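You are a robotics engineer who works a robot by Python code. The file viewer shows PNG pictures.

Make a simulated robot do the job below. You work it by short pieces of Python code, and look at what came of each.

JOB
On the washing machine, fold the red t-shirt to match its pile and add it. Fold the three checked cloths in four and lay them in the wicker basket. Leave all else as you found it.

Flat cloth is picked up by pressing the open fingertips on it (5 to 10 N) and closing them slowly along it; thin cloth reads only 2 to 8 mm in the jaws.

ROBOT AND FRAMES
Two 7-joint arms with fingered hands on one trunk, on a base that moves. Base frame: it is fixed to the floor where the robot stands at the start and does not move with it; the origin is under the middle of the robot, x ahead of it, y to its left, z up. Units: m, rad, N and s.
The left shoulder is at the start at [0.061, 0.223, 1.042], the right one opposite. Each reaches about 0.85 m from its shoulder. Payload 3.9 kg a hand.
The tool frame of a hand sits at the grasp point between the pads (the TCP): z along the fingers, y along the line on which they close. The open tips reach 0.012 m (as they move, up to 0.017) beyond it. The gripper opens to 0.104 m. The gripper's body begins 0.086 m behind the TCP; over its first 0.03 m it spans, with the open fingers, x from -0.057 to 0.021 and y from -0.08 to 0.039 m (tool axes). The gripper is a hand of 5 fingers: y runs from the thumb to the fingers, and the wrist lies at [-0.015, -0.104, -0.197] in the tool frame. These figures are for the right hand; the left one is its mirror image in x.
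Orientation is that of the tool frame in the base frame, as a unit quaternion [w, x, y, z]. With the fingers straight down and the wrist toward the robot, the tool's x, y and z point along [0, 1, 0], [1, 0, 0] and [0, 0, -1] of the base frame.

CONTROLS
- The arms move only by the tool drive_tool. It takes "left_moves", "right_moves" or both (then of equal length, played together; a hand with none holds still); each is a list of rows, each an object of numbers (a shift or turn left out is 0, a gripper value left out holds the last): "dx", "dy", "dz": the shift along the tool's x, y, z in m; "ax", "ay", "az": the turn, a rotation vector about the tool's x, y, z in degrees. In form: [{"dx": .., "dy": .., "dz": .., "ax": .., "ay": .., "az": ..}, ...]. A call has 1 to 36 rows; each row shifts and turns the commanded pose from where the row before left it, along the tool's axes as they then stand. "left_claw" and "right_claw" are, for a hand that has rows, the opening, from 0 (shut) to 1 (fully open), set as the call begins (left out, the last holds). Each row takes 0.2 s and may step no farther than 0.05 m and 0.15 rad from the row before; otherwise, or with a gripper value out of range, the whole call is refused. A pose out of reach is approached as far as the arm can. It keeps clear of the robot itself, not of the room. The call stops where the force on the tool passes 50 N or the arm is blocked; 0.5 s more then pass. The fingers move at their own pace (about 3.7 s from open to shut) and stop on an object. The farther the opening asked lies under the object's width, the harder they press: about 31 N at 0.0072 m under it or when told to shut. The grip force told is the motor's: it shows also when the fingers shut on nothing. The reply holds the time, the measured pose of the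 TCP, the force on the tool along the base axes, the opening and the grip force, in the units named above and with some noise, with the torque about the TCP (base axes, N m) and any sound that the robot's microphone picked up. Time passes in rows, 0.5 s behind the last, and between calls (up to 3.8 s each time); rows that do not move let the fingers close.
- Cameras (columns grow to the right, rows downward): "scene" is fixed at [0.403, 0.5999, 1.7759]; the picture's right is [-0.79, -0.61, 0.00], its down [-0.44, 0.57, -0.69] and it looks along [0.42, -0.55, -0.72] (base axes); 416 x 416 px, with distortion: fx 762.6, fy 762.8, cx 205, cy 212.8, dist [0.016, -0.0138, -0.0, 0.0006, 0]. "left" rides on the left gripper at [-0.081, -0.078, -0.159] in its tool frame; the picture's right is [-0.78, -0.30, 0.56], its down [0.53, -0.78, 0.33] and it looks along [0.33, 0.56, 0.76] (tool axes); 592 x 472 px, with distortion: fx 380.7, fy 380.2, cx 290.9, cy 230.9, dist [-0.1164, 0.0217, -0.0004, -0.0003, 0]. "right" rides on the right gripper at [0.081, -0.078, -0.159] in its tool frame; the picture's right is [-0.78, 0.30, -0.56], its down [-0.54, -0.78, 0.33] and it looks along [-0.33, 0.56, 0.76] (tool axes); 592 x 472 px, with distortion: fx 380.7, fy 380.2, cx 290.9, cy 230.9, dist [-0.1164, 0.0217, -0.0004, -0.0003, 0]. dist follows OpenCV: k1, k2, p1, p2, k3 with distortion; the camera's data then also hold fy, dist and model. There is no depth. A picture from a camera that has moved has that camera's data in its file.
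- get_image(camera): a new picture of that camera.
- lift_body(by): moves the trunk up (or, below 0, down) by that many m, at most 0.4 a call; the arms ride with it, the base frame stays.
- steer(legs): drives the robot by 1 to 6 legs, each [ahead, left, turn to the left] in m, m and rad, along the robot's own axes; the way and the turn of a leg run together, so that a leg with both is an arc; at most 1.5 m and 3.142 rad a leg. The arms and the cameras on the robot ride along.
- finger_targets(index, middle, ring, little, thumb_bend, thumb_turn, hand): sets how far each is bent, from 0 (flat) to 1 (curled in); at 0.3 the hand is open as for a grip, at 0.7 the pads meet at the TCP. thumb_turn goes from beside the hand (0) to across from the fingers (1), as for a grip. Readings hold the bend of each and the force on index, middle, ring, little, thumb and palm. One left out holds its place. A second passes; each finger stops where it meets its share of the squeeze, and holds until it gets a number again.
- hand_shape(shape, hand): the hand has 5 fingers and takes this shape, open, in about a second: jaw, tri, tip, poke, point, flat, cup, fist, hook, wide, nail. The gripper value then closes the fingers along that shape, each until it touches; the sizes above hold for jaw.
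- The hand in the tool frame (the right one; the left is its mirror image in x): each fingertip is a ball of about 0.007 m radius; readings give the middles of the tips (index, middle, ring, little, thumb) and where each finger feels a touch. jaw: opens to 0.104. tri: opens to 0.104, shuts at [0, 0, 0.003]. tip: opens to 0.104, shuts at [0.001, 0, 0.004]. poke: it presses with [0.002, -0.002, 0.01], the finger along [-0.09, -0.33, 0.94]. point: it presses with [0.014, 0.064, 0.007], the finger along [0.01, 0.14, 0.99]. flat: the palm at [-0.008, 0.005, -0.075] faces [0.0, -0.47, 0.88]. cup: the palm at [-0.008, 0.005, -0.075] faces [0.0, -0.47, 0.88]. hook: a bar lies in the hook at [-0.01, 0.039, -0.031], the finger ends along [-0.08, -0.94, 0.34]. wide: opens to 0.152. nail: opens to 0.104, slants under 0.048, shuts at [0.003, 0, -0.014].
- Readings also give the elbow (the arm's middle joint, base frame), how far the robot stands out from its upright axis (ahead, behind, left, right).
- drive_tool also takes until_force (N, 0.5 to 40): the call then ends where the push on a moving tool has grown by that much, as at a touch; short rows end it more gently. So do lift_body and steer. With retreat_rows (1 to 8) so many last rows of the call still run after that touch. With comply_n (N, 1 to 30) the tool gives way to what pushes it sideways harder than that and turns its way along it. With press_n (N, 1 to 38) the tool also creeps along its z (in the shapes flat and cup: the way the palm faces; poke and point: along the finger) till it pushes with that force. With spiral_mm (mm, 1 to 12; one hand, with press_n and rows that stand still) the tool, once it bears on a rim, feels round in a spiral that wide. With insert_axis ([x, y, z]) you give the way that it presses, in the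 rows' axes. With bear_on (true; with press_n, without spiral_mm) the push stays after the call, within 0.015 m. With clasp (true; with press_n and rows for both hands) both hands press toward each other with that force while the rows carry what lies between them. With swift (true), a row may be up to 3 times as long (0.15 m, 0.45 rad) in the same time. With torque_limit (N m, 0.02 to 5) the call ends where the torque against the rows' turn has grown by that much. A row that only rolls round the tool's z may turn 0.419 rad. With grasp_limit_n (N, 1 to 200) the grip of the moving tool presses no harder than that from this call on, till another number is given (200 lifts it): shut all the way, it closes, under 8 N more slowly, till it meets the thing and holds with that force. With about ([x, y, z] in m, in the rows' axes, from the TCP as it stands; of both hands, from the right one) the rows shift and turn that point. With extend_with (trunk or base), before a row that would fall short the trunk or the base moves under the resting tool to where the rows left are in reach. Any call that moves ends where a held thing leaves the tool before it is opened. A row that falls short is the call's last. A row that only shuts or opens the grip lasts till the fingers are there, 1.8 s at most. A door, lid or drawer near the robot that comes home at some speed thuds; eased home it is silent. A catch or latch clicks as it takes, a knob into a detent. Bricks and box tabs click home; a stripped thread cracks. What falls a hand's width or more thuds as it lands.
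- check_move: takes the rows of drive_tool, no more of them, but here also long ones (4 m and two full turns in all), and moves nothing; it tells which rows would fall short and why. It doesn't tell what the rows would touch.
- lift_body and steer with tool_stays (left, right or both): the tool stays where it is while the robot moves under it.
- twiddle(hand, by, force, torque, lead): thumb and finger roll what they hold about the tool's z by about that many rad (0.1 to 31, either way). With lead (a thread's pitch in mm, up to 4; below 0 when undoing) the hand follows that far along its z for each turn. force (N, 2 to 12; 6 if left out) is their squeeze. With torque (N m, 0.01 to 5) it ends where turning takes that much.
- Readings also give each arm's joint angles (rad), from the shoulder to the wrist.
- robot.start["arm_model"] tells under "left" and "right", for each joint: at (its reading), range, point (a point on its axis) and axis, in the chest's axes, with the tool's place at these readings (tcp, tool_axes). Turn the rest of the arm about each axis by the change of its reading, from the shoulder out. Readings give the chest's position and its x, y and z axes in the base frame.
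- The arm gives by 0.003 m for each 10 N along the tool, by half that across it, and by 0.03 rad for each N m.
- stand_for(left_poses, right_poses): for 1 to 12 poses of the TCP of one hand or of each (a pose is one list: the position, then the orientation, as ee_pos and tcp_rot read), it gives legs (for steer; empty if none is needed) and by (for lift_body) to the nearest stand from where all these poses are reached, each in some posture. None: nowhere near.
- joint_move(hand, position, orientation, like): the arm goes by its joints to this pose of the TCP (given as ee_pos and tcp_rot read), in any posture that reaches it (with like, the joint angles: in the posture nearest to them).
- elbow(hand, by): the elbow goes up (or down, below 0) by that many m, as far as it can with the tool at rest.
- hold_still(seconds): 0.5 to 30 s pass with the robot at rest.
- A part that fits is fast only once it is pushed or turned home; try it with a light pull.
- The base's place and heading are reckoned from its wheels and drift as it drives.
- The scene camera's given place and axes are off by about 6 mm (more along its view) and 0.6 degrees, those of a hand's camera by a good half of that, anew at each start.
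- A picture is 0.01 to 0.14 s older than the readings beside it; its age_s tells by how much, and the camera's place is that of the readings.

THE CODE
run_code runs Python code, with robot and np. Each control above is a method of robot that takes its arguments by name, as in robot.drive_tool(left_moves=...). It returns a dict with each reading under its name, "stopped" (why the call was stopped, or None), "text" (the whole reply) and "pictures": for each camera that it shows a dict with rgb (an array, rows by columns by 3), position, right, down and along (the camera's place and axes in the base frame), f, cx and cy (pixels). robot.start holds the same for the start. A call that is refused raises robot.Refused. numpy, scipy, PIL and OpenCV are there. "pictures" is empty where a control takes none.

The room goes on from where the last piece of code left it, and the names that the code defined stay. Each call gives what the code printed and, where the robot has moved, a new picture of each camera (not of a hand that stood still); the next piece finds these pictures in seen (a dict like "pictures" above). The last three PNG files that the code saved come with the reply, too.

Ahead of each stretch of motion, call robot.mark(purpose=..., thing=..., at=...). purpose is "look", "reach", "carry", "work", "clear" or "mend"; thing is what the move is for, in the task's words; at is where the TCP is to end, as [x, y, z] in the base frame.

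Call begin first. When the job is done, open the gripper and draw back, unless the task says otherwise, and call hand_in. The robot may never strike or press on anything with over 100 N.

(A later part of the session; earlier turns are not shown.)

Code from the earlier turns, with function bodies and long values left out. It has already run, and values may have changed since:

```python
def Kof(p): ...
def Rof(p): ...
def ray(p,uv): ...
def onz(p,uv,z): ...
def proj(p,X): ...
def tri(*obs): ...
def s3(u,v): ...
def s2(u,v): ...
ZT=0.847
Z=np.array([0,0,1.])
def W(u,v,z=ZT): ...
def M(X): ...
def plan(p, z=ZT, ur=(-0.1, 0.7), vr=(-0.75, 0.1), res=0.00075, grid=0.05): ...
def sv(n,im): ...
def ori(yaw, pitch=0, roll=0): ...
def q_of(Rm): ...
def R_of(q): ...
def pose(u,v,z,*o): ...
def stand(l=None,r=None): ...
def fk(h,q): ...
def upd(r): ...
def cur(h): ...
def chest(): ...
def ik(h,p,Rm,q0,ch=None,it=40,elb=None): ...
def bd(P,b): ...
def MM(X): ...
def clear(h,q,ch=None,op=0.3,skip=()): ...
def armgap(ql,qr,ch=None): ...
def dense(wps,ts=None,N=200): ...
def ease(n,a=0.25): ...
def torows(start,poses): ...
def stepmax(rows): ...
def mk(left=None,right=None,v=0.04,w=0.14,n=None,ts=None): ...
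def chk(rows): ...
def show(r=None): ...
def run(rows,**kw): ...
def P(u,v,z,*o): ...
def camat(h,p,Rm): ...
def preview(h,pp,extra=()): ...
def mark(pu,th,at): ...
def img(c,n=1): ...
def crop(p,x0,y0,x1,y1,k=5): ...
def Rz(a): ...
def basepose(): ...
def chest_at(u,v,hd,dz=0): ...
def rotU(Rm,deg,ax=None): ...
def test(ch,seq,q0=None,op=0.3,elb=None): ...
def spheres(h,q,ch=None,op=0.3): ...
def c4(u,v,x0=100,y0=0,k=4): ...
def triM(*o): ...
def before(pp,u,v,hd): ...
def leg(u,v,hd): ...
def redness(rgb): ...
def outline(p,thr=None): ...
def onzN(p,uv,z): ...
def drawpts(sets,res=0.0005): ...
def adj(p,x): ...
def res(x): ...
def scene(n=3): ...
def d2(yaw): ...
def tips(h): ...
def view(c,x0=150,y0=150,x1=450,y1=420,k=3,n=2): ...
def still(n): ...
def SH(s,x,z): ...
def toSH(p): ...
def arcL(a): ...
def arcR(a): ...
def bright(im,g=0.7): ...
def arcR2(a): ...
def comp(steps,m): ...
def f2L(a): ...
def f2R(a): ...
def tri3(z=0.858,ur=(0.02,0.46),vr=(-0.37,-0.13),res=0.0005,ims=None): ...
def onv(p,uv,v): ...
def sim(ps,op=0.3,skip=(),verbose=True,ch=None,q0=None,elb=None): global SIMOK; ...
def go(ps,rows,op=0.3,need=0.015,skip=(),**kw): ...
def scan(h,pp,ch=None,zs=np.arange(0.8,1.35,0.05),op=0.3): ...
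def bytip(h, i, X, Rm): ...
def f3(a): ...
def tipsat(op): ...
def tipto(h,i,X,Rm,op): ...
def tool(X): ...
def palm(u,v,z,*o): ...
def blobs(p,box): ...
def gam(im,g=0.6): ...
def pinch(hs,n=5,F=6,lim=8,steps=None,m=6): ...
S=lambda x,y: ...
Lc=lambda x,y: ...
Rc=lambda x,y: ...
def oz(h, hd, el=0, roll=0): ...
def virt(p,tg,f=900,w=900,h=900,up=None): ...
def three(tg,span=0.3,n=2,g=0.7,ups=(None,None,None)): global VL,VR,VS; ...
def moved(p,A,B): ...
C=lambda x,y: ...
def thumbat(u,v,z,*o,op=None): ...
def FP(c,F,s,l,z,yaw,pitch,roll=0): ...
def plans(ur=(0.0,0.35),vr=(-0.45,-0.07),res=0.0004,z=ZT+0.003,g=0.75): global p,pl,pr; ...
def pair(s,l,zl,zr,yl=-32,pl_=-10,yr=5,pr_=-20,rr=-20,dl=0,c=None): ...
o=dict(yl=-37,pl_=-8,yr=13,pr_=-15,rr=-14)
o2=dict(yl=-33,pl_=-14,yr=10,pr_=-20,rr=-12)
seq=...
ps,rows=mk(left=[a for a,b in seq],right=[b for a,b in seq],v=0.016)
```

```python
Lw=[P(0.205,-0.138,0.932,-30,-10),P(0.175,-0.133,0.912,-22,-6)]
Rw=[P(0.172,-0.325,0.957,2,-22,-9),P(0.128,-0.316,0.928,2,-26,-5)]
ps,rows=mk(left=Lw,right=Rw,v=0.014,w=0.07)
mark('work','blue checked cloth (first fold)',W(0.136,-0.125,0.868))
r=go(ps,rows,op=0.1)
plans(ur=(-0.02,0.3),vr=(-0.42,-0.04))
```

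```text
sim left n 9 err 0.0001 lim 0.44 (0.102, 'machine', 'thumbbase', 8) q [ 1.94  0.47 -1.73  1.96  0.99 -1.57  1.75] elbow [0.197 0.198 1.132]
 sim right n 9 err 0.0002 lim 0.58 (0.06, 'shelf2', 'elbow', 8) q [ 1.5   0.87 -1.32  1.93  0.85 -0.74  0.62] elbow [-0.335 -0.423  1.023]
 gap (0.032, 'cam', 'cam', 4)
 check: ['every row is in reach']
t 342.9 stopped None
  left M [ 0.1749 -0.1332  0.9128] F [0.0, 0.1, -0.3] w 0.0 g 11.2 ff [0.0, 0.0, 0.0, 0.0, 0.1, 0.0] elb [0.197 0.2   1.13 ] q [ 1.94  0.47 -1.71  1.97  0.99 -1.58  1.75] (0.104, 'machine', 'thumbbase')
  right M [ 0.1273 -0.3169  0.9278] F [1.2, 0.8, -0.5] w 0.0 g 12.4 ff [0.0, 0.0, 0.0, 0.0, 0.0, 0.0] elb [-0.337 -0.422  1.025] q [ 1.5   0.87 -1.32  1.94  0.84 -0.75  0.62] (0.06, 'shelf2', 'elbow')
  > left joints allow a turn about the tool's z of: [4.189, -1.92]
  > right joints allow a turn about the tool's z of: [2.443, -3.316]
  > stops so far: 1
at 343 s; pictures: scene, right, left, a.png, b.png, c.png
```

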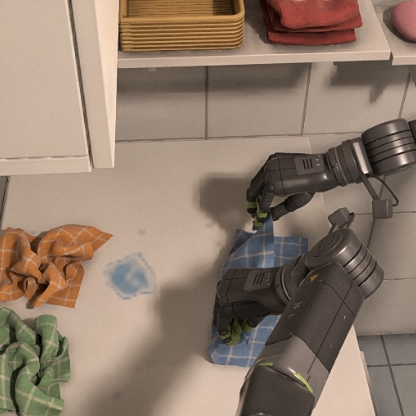

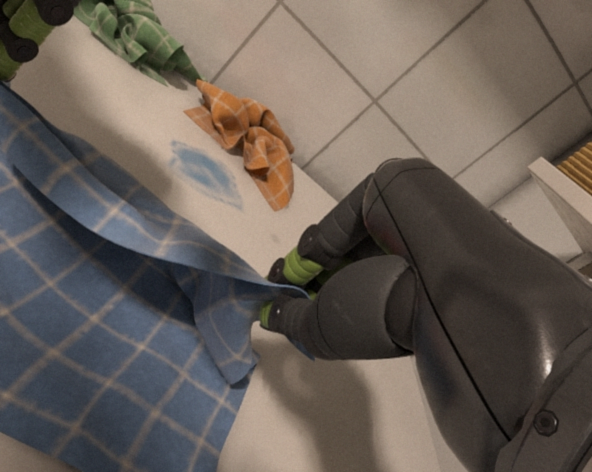

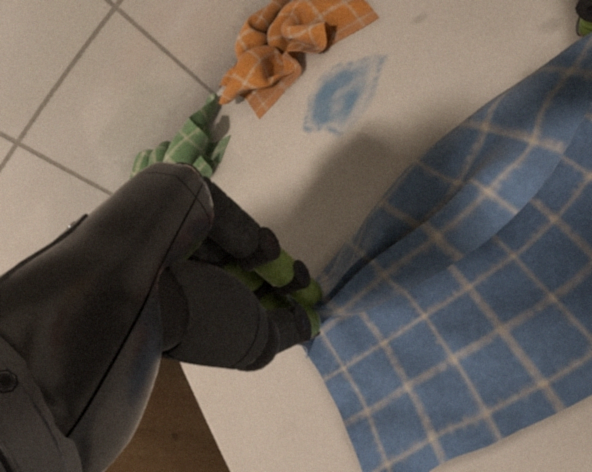

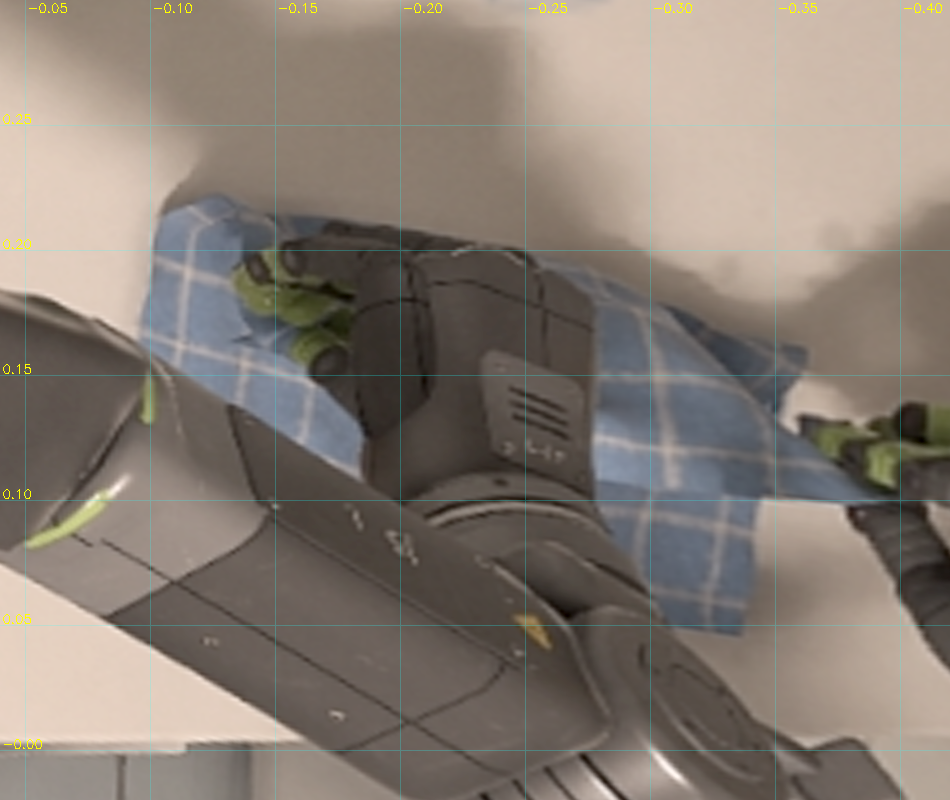

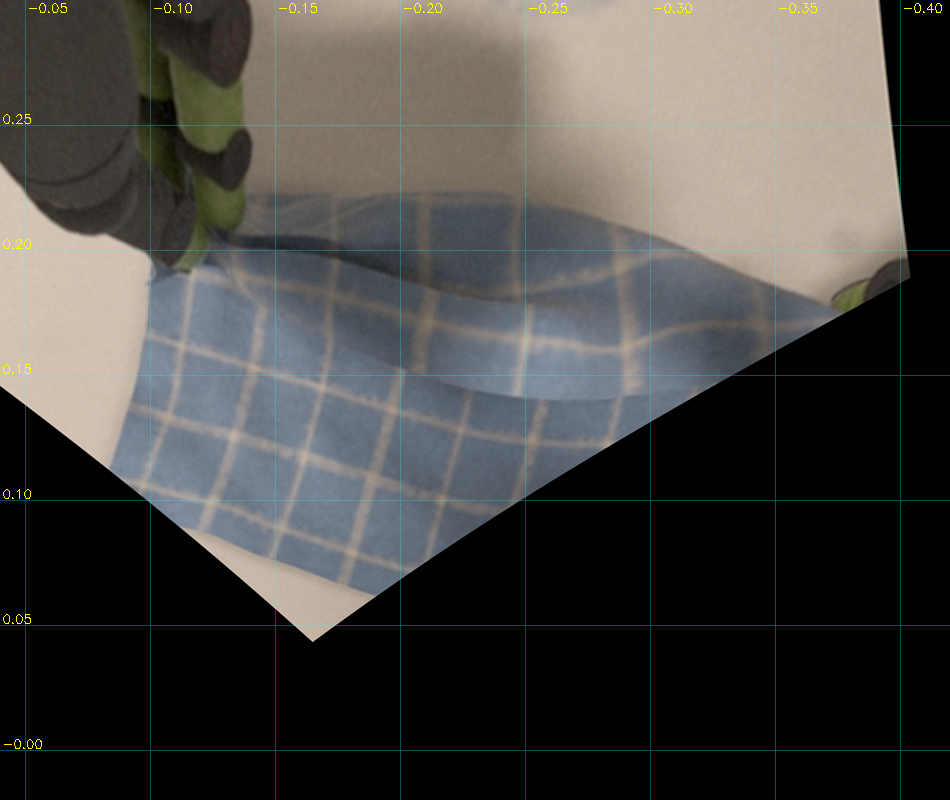

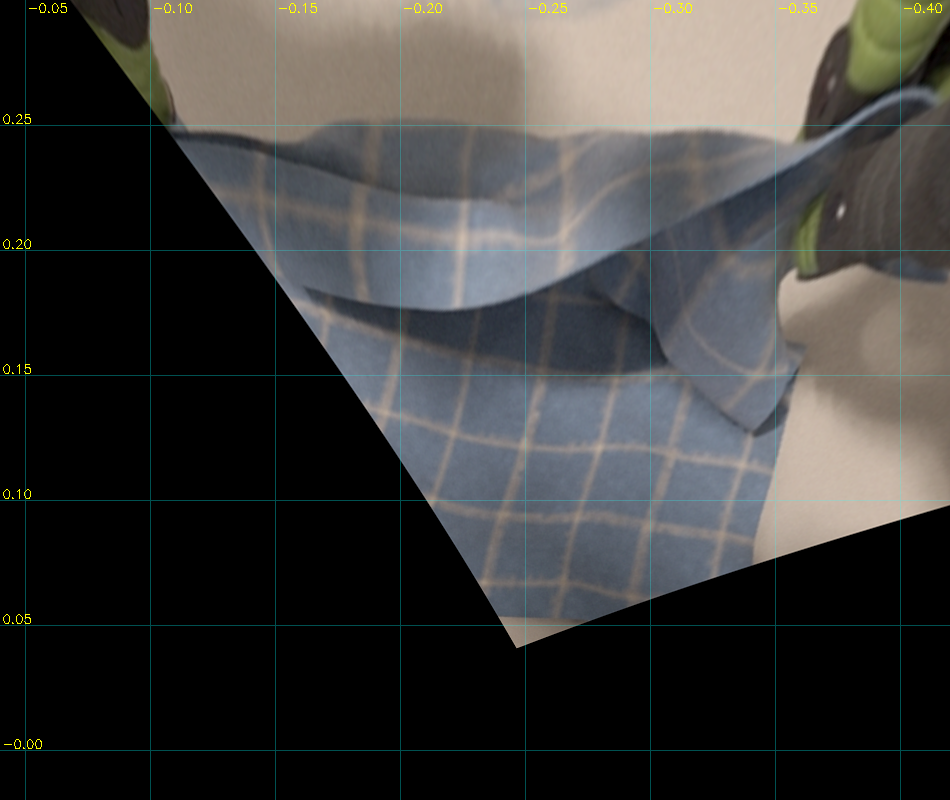

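```python
Lw=[P(0.152,-0.122,0.892,-21,-4),P(0.138,-0.115,0.870,-20,-2)]
Rw=[P(0.096,-0.308,0.903,0,-32,-5),P(0.073,-0.303,0.877,-2,-36,-5)]
ps,rows=mk(left=Lw,right=Rw,v=0.012,w=0.07)
r=go(ps,rows,op=0.1)
plans(ur=(-0.02,0.3),vr=(-0.42,-0.04))
```

```text
sim left n 8 err 0.0001 lim 0.38 (0.063, 'machine', 'thumbbase', 7) q [ 1.86  0.45 -1.74  2.05  0.99 -1.62  1.89] elbow [0.199 0.19  1.109]
 sim right n 8 err 0.0001 lim 0.34 (0.036, 'machine', 'thumbbase', 7) q [ 1.11  1.02 -1.19  2.17  0.23 -0.66  1.  ] elbow [-0.407 -0.412  0.967]
 gap (0.045, 'cam', 'cam', 0)
 check: ['every row is in reach']
t 345.1 stopped None
  left M [ 0.1386 -0.1146  0.8697] F [-0.2, 0.3, 1.5] w 0.0 g 11.4 ff [0.0, 0.0, 0.1, 0.0, 0.1, 0.0] elb [0.198 0.192 1.111] q [ 1.87  0.45 -1.75  2.06  1.   -1.62  1.89] (0.063, 'machine', 'thumbbase')
  right M [ 0.0734 -0.3033  0.8768] F [0.9, 1.0, -0.8] w 0.0 g 11.9 ff [0.0, 0.0, 0.0, 0.1, 0.0, 0.1] elb [-0.408 -0.41   0.965] q [ 1.09  1.02 -1.17  2.17  0.24 -0.65  0.99] (0.037, 'machine', 'thumbbase')
  > left joints allow a turn about the tool's z of: [4.363, -1.396]
  > right joints allow a turn about the tool's z of: [1.571, -0.524]
  > stops so far: 1
at 345 s; pictures: scene, right, left, a.png, b.png, c.png
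```

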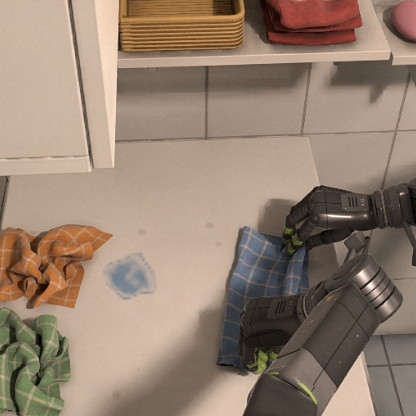

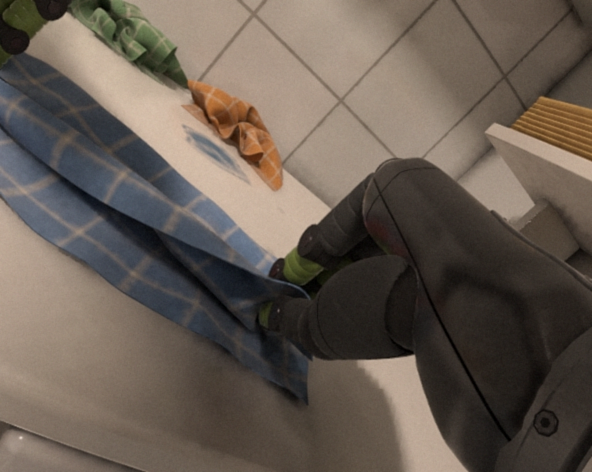

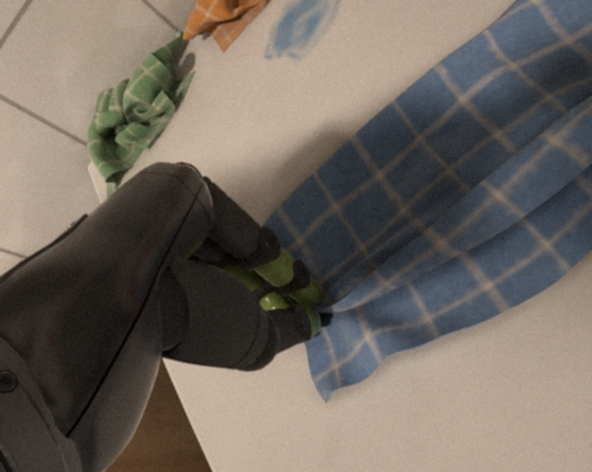

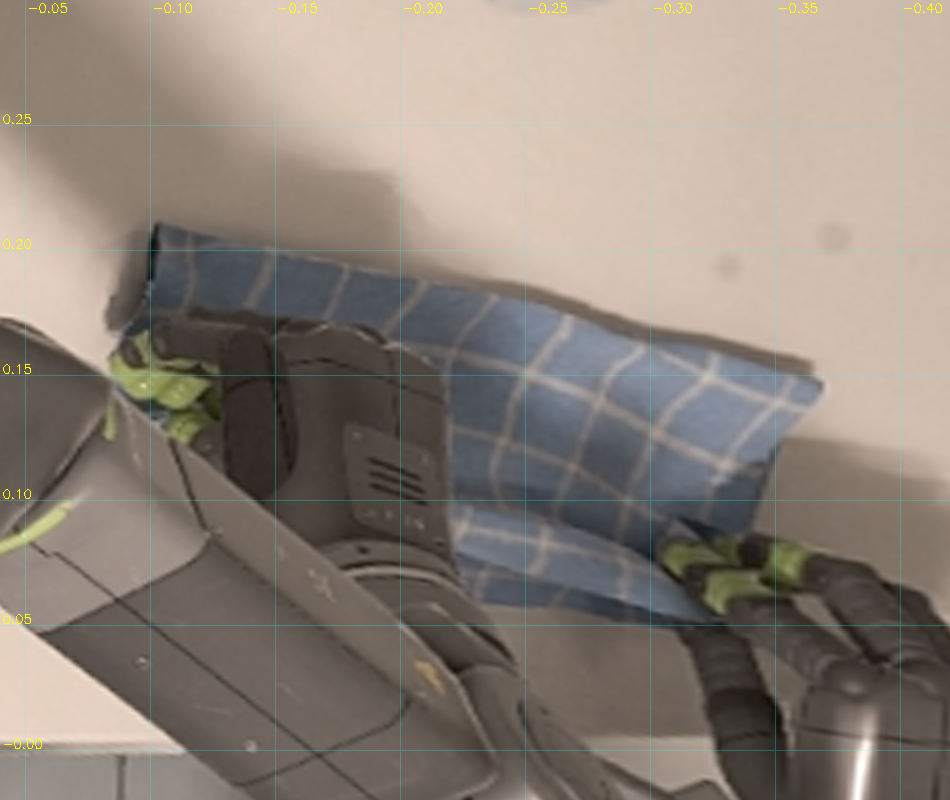

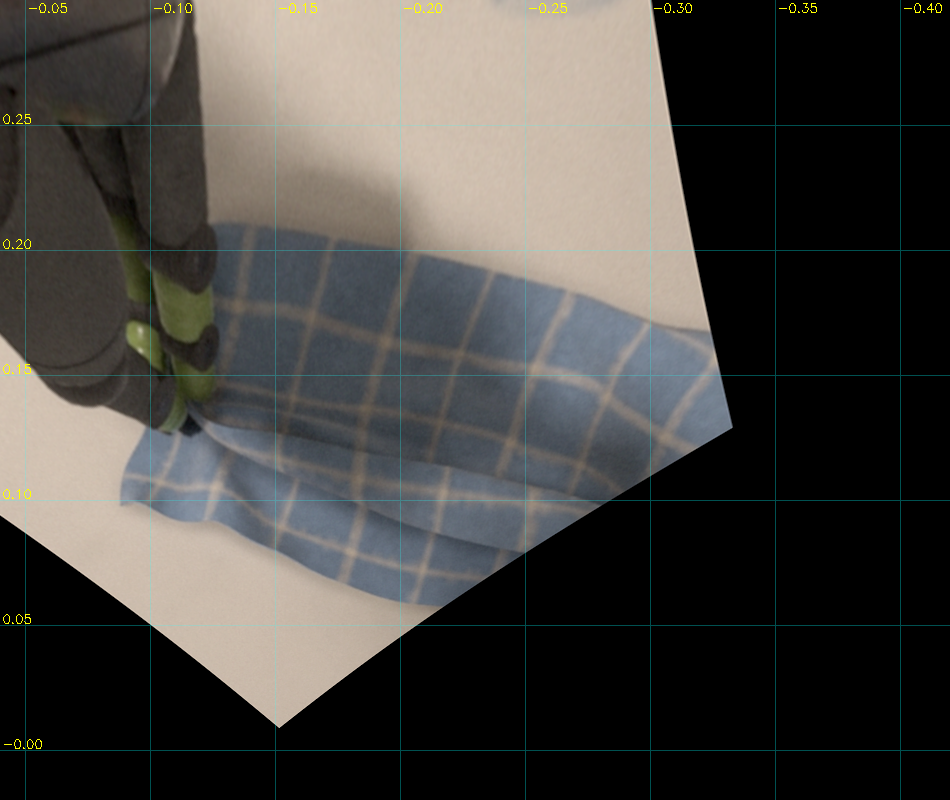

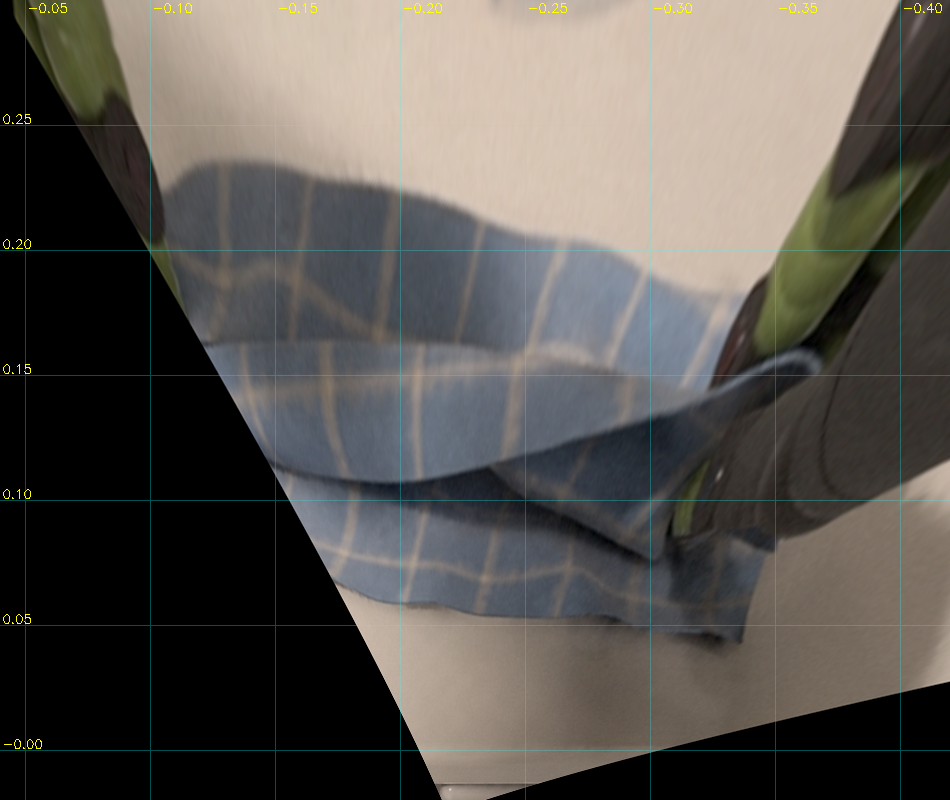

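```python
mark('clear','blue checked cloth',cur('left')[0])
r=run({'left':comp([-0.0015]+[-0.003]*6,8)},left_claw=0.4);show(r);print(tips('left'))
plans(ur=(0.02,0.25),vr=(-0.39,-0.04),res=0.00035)
```

```text
t 346.9 stopped None
  left M [ 0.1204 -0.1082  0.8691] F [-0.1, 0.1, -0.1] w 0.0422 g 0.0 ff [0.0, 0.0, 0.0, 0.1, 0.1, 0.1] elb [0.197 0.186 1.11 ] q [ 1.87  0.44 -1.74  2.11  1.   -1.66  1.94] (0.063, 'machine', 'thumbbase')
  right M [ 0.0734 -0.3033  0.877 ] F [0.9, 1.0, -0.7] w 0.0 g 11.8 ff [0.0, 0.0, 0.1, 0.0, 0.0, 0.0] elb [-0.408 -0.41   0.965] q [ 1.09  1.02 -1.17  2.18  0.24 -0.65  0.99] (0.037, 'machine', 'thumbbase')
  > left joints allow a turn about the tool's z of: [4.538, -1.745]
  > stops so far: 1
[[ 0.1444 -0.1235  0.8664]
 [ 0.1497 -0.1075  0.8666]
 [ 0.1559 -0.0909  0.8702]
 [ 0.1626 -0.0796  0.8823]
 [ 0.0927 -0.0981  0.8651]]
at 347 s; pictures: scene, left, a.png, b.png, c.png
```

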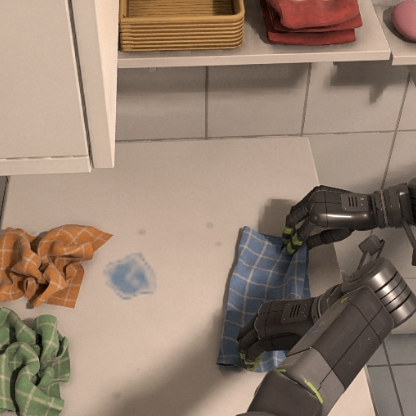

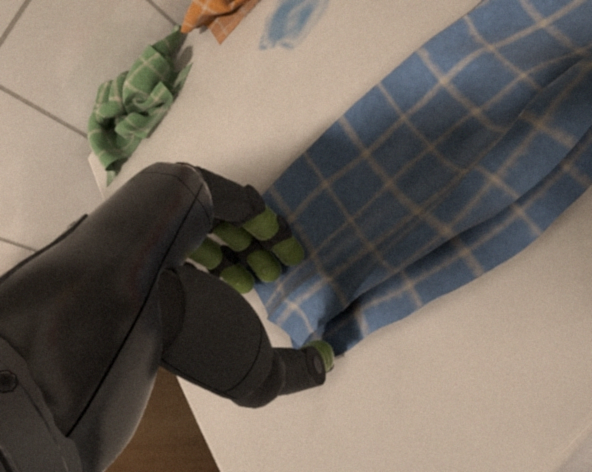

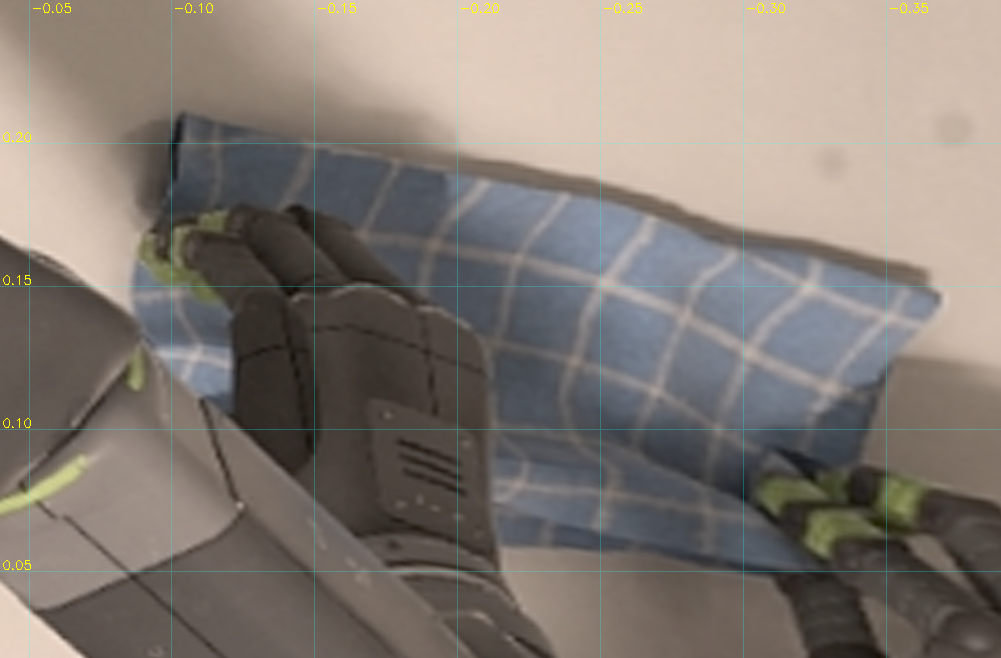

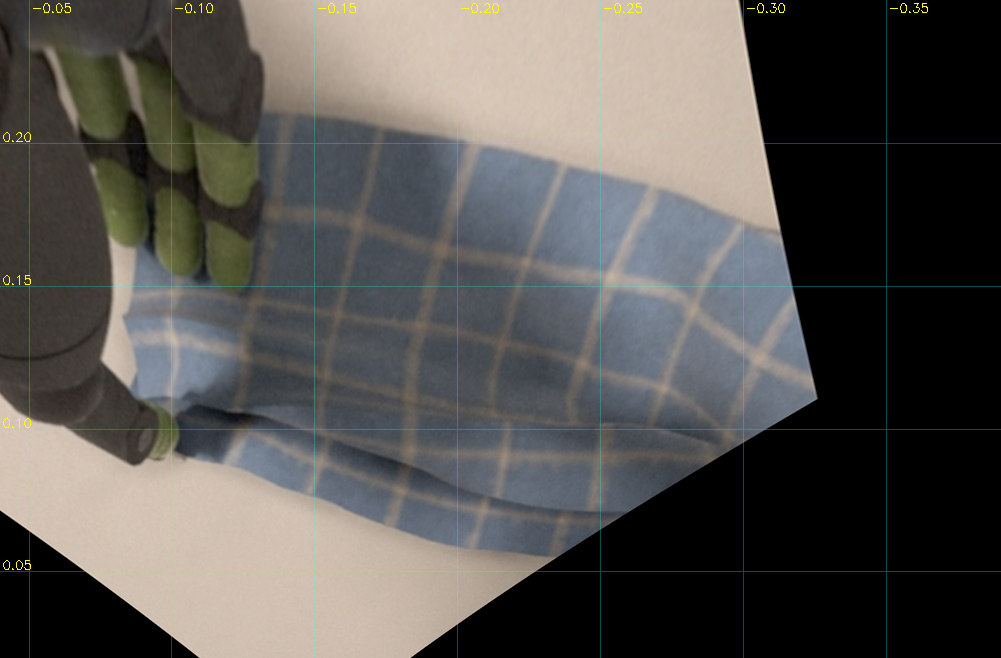

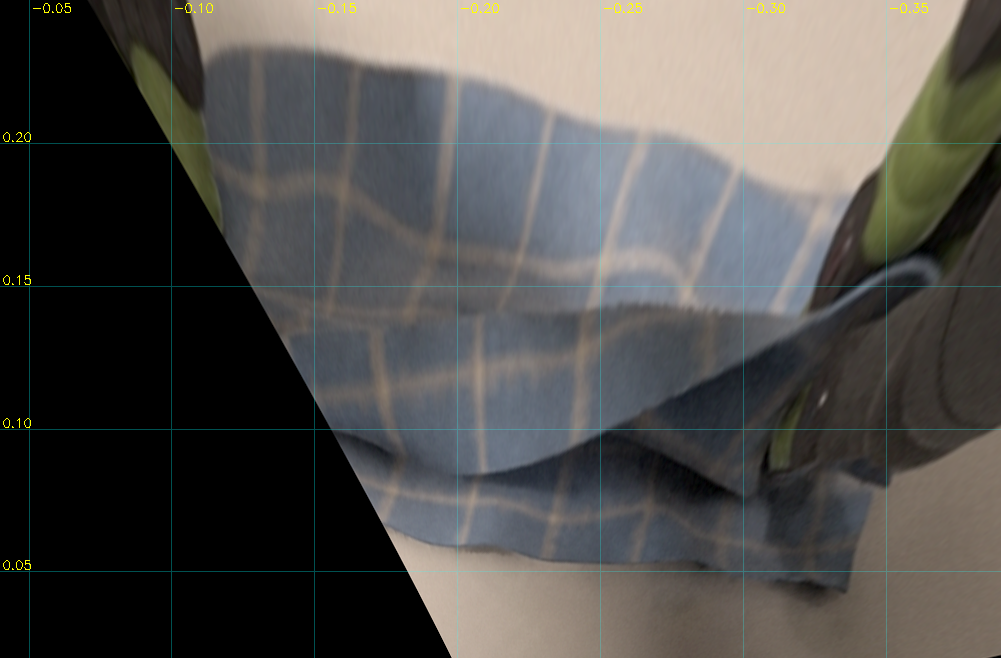

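```python
mark('clear','blue checked cloth',W(0.0,-0.385,0.92))
r=run({'right':comp([0.002,0.003,0.003,0.002],4)},right_claw=0.22);show(r)
Rw=[P(0.052,-0.325,0.882,-3,-36,-5),P(0.025,-0.35,0.89,-6,-35,-3),P(-0.005,-0.39,0.925,-10,-33,0)]
Lw=[P(0.121,-0.108,0.882,-22,-2),P(0.124,-0.115,0.905,-40,-3),P(0.125,-0.15,0.935,-85,-4)]
ps,rows=mk(left=Lw,right=Rw,v=0.02,ts=[0,1,2,4])
r=go(ps,rows,op=0.4)
plans(ur=(0.0,0.25),vr=(-0.41,-0.05),res=0.00035)
```

```text
t 348.6 stopped None
  left M [ 0.1205 -0.108   0.869 ] F [0.3, -0.1, -0.1] w 0.0422 g 0.0 ff [0.0, 0.1, 0.0, 0.0, 0.0, 0.1] elb [0.197 0.186 1.109] q [ 1.87  0.44 -1.74  2.11  1.   -1.67  1.94] (0.063, 'machine', 'thumbbase')
  right M [ 0.0819 -0.3027  0.8821] F [0.7, 0.7, -0.9] w 0.0245 g 0.0 ff [0.0, 0.1, 0.0, 0.0, 0.0, 0.0] elb [-0.398 -0.412  0.969] q [ 1.14  1.   -1.2   2.16  0.25 -0.66  1.  ] (0.042, 'machine', 'thumbbase')
  > right joints allow a turn about the tool's z of: [1.571, -0.524]
  > stops so far: 1
 sim left n 15 err 0.0002 lim 0.35 (0.062, 'machine', 'thumbbase', 0) q [ 1.91  0.67 -1.62  1.94  1.41 -0.93  0.51] elbow [0.205 0.262 1.119]
 sim right n 15 err 0.0002 lim 0.30 (0.041, 'machine', 'thumbbase', 0) q [ 1.28  1.38 -1.21  2.19  0.7  -0.48  0.83] elbow [-0.501 -0.404  1.039]
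 gap (0.07, 'cam', 'cam', 0)
 check: ['every row is in reach']
t 352.1 stopped None
  left M [ 0.1242 -0.1497  0.9354] F [0.1, 0.2, 0.2] w 0.0422 g 0.1 ff [0.0, 0.0, 0.0, 0.1, 0.0, 0.1] elb [0.206 0.264 1.117] q [ 1.91  0.68 -1.61  1.95  1.4  -0.94  0.52] (0.128, 'machine', 'thumbbase')
  right M [-0.0048 -0.3902  0.9258] F [0.7, 1.1, -1.0] w 0.0245 g 0.1 ff [0.0, 0.1, 0.1, 0.1, 0.0, 0.0] elb [-0.502 -0.403  1.038] q [ 1.25  1.38 -1.18  2.19  0.7  -0.48  0.82] (0.08, 'shelf2', 'elbow')
  > left joints allow a turn about the tool's z of: [3.142, -3.142]
  > right joints allow a turn about the tool's z of: [2.269, 0.0]
  > stops so far: 1
at 352 s; pictures: scene, right, left, a.png, b.png, c.png
```

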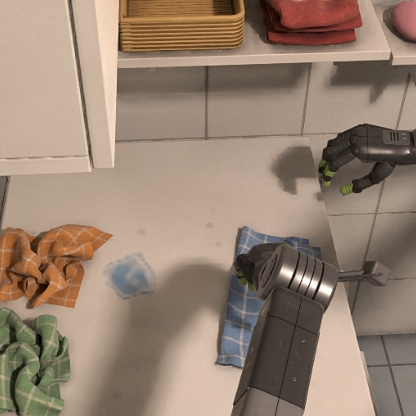

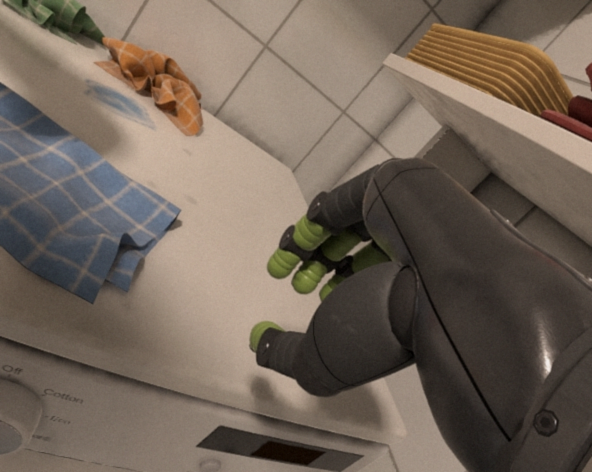

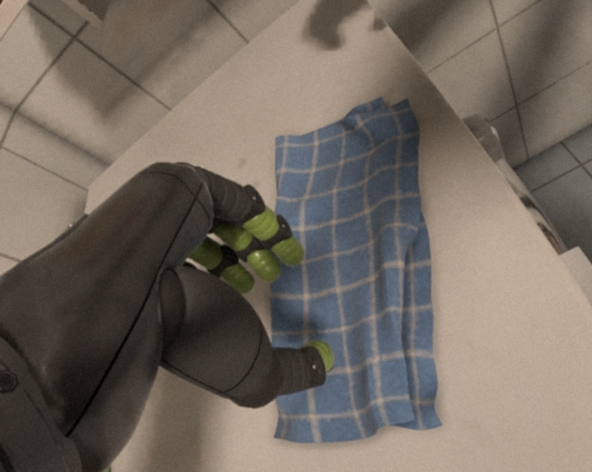

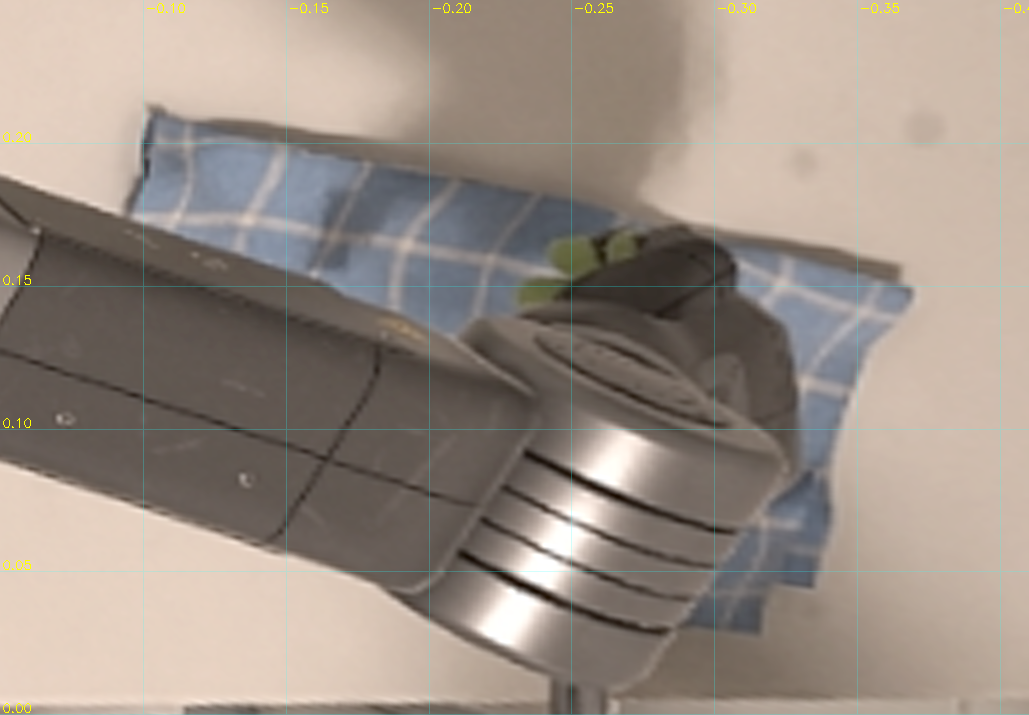

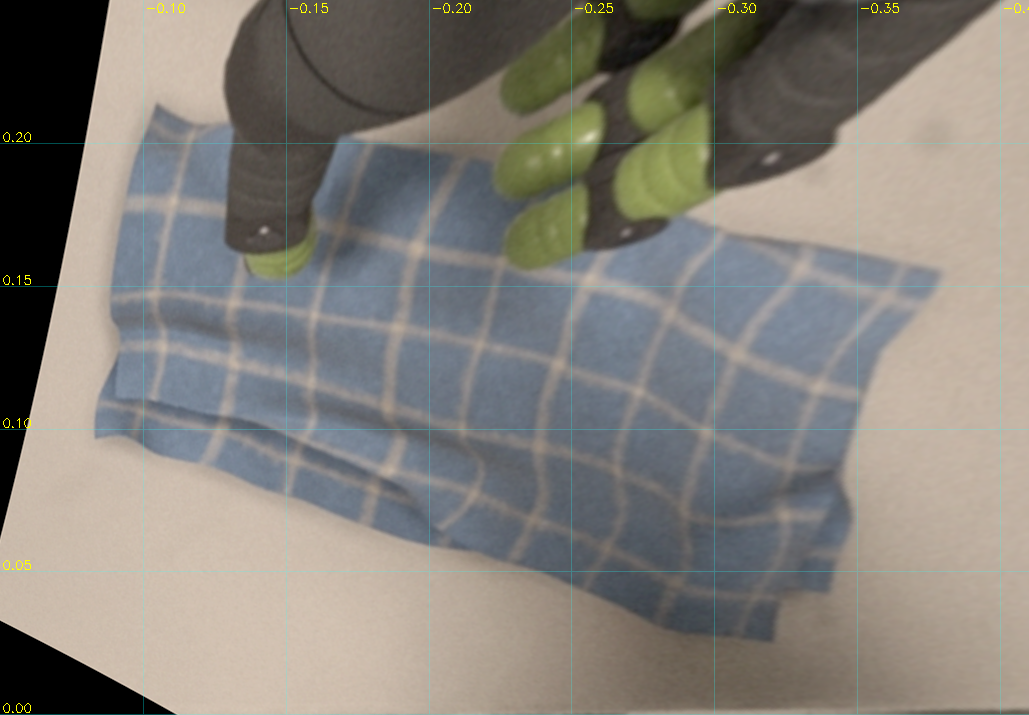

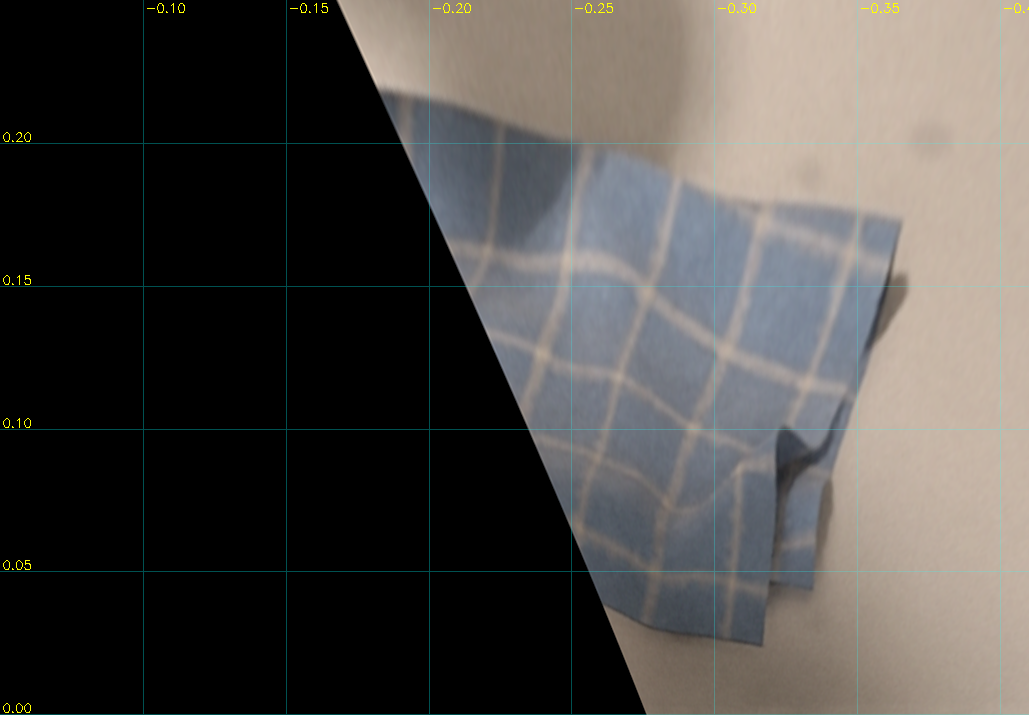

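```python
Lp=P(0.121,-0.2165,0.8705,-104,-1)
ps,rows=mk(left=[P(0.122,-0.205,0.897,-101,-1.5),Lp],v=0.016,ts=[0,2,3])
mark('reach','middle of the blue checked cloth',Lp[0])
r=go(ps,rows,op=0.46,left_claw=0.46)
pl=img('left',2);sv('b.png',bright(plan(pl,ZT+0.006,(0.02,0.22),(-0.33,-0.1),0.00025)));print(tips('left'))
```

```text
sim left n 9 err 0.0001 lim 0.59 (0.064, 'machine', 'thumbbase', 8) q [ 1.74  0.44 -1.61  1.58  1.64 -0.88 -0.07] elbow [0.199 0.185 1.074]
 gap (0.154, 'knuck', 'tip', 8)
 check: ['every row is in reach']
t 354.1 stopped None
  left M [ 0.1219 -0.2163  0.8696] F [-0.3, 0.3, 0.0] w 0.0476 g 0.1 ff [0.0, 0.0, 0.1, 0.0, 0.0, 0.1] elb [0.201 0.187 1.074] q [ 1.74  0.45 -1.61  1.6   1.63 -0.88 -0.05] (0.065, 'machine', 'thumbbase')
  right M [-0.0047 -0.3903  0.9259] F [0.8, 1.0, -1.1] w 0.0245 g 0.1 ff [0.1, 0.1, 0.1, 0.1, 0.1, 0.1] elb [-0.502 -0.403  1.038] q [ 1.25  1.38 -1.18  2.19  0.7  -0.48  0.83] (0.079, 'shelf2', 'elbow')
  > left joints allow a turn about the tool's z of: [1.745, -3.316]
  > stops so far: 1
[[ 0.1096 -0.2448  0.8659]
 [ 0.1252 -0.2489  0.8656]
 [ 0.1417 -0.252   0.8696]
 [ 0.1557 -0.2588  0.8818]
 [ 0.1303 -0.1865  0.8664]]
at 354 s; pictures: scene, left, b.png
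```

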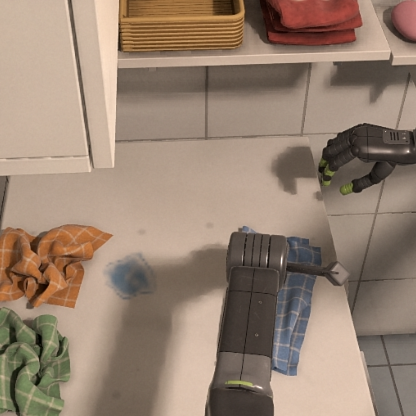

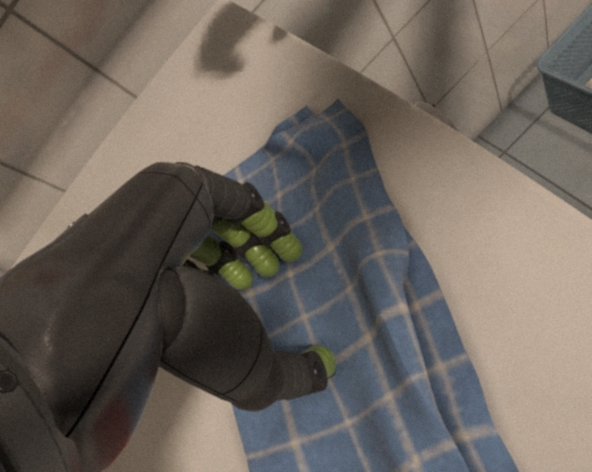

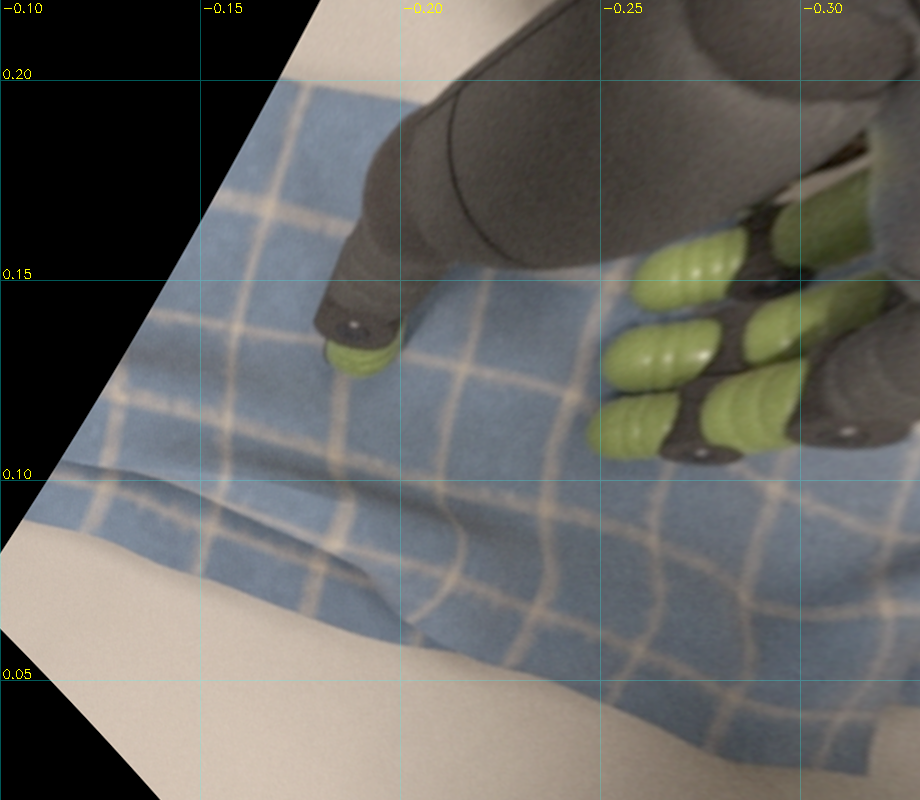

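```python
mark('work','blue checked cloth (second fold)',W(0.122,-0.216,1.04))
r=pinch(['left'],n=4,F=7,lim=13,m=8)
sv('a.png',bright(view('left',180,100,520,470,3)))
```

```text
t 355.1 stopped None
  left M [ 0.1213 -0.2164  0.8624] F [-0.1, 0.4, 7.0] w 0.0479 g 0.0 ff [0.0, 0.0, 0.0, 0.0, 0.2, 0.0] elb [0.201 0.187 1.07 ] q [ 1.73  0.45 -1.61  1.6   1.61 -0.87 -0.05] (0.058, 'machine', 'thumbbase')
  right M [-0.0051 -0.39    0.9263] F [0.9, 0.9, -0.9] w 0.0245 g 0.0 ff [0.1, 0.0, 0.0, 0.1, 0.0, 0.0] elb [-0.502 -0.403  1.038] q [ 1.25  1.38 -1.18  2.19  0.7  -0.48  0.83] (0.08, 'shelf2', 'elbow')
  > left joints allow a turn about the tool's z of: [1.745, -3.316]
  > stops so far: 1
t 359.4 stopped None
  left M [ 0.1217 -0.2173  0.8635] F [-0.7, 0.8, 7.0] w 0.0 g 12.8 ff [0.0, 0.1, 0.0, 0.0, 0.1, 0.1] elb [0.2   0.187 1.07 ] q [ 1.73  0.44 -1.61  1.59  1.61 -0.87 -0.05] (0.058, 'machine', 'thumbbase')
  right M [-0.0049 -0.3899  0.9261] F [0.9, 0.9, -0.8] w 0.0245 g 0.0 ff [0.0, 0.0, 0.0, 0.1, 0.1, 0.0] elb [-0.502 -0.403  1.038] q [ 1.25  1.38 -1.18  2.19  0.7  -0.48  0.82] (0.08, 'shelf2', 'elbow')
  > left joints allow a turn about the tool's z of: [1.745, -3.316]
  > stops so far: 1
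left [[-0.0072, 0.0022, 0.004], [0.0109, 0.0017, 0.0045], [0.0282, 0.0004, 0.0003], [0.0426, 0.002, -0.0115], [0.0003, -0.012, 0.004]]
at 359 s; pictures: scene, left, a.png
```

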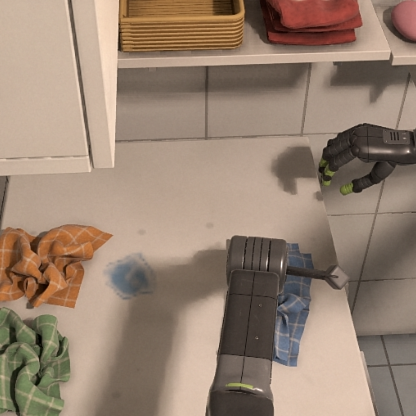

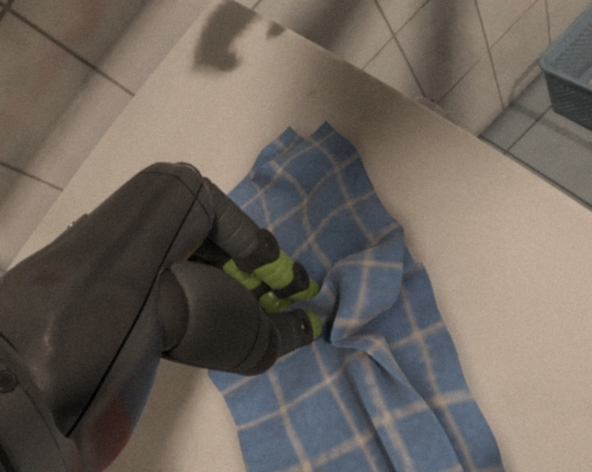

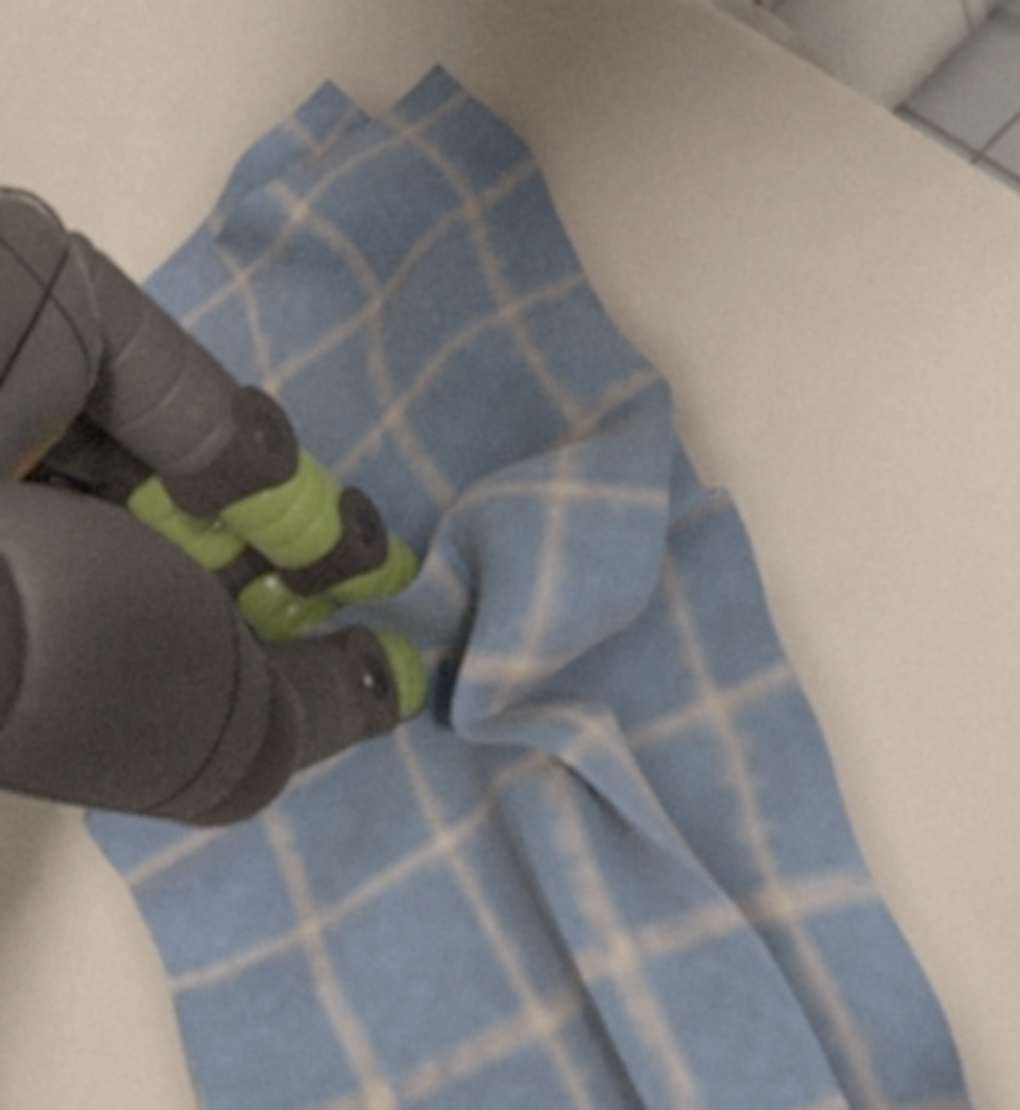

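```python
p0,R0=cur('left')
ps,rows=mk(left=[(p0+0.055*Z,R0)],v=0.012)
r=go(ps,rows,op=0.1)
three(W(0.12,-0.216,0.885),0.28,n=2)
```

```text
sim left n 6 err 0.0002 lim 0.84 (0.062, 'machine', 'thumbbase', 0) q [ 1.81  0.44 -1.56  1.57  1.69 -0.96 -0.06] elbow [0.197 0.185 1.096]
 gap (0.152, 'fing', 'tip', 2)
 check: ['every row is in reach']
t 361.5 stopped None
  left M [ 0.1217 -0.2164  0.9146] F [0.0, 0.1, -0.4] w 0.0 g 13.1 ff [0.0, 0.0, 0.1, 0.0, 0.0, 0.0] elb [0.199 0.187 1.092] q [ 1.8   0.44 -1.54  1.59  1.68 -0.97 -0.05] (0.109, 'machine', 'thumbbase')
  right M [-0.0047 -0.3903  0.9259] F [0.9, 0.7, -1.0] w 0.0245 g 0.1 ff [0.0, 0.1, 0.0, 0.1, 0.0, 0.0] elb [-0.502 -0.403  1.038] q [ 1.25  1.38 -1.18  2.19  0.7  -0.48  0.82] (0.079, 'shelf2', 'elbow')
  > left joints allow a turn about the tool's z of: [1.571, -3.142]
  > stops so far: 1
at 362 s; pictures: scene, left, a.png, b.png, c.png
```

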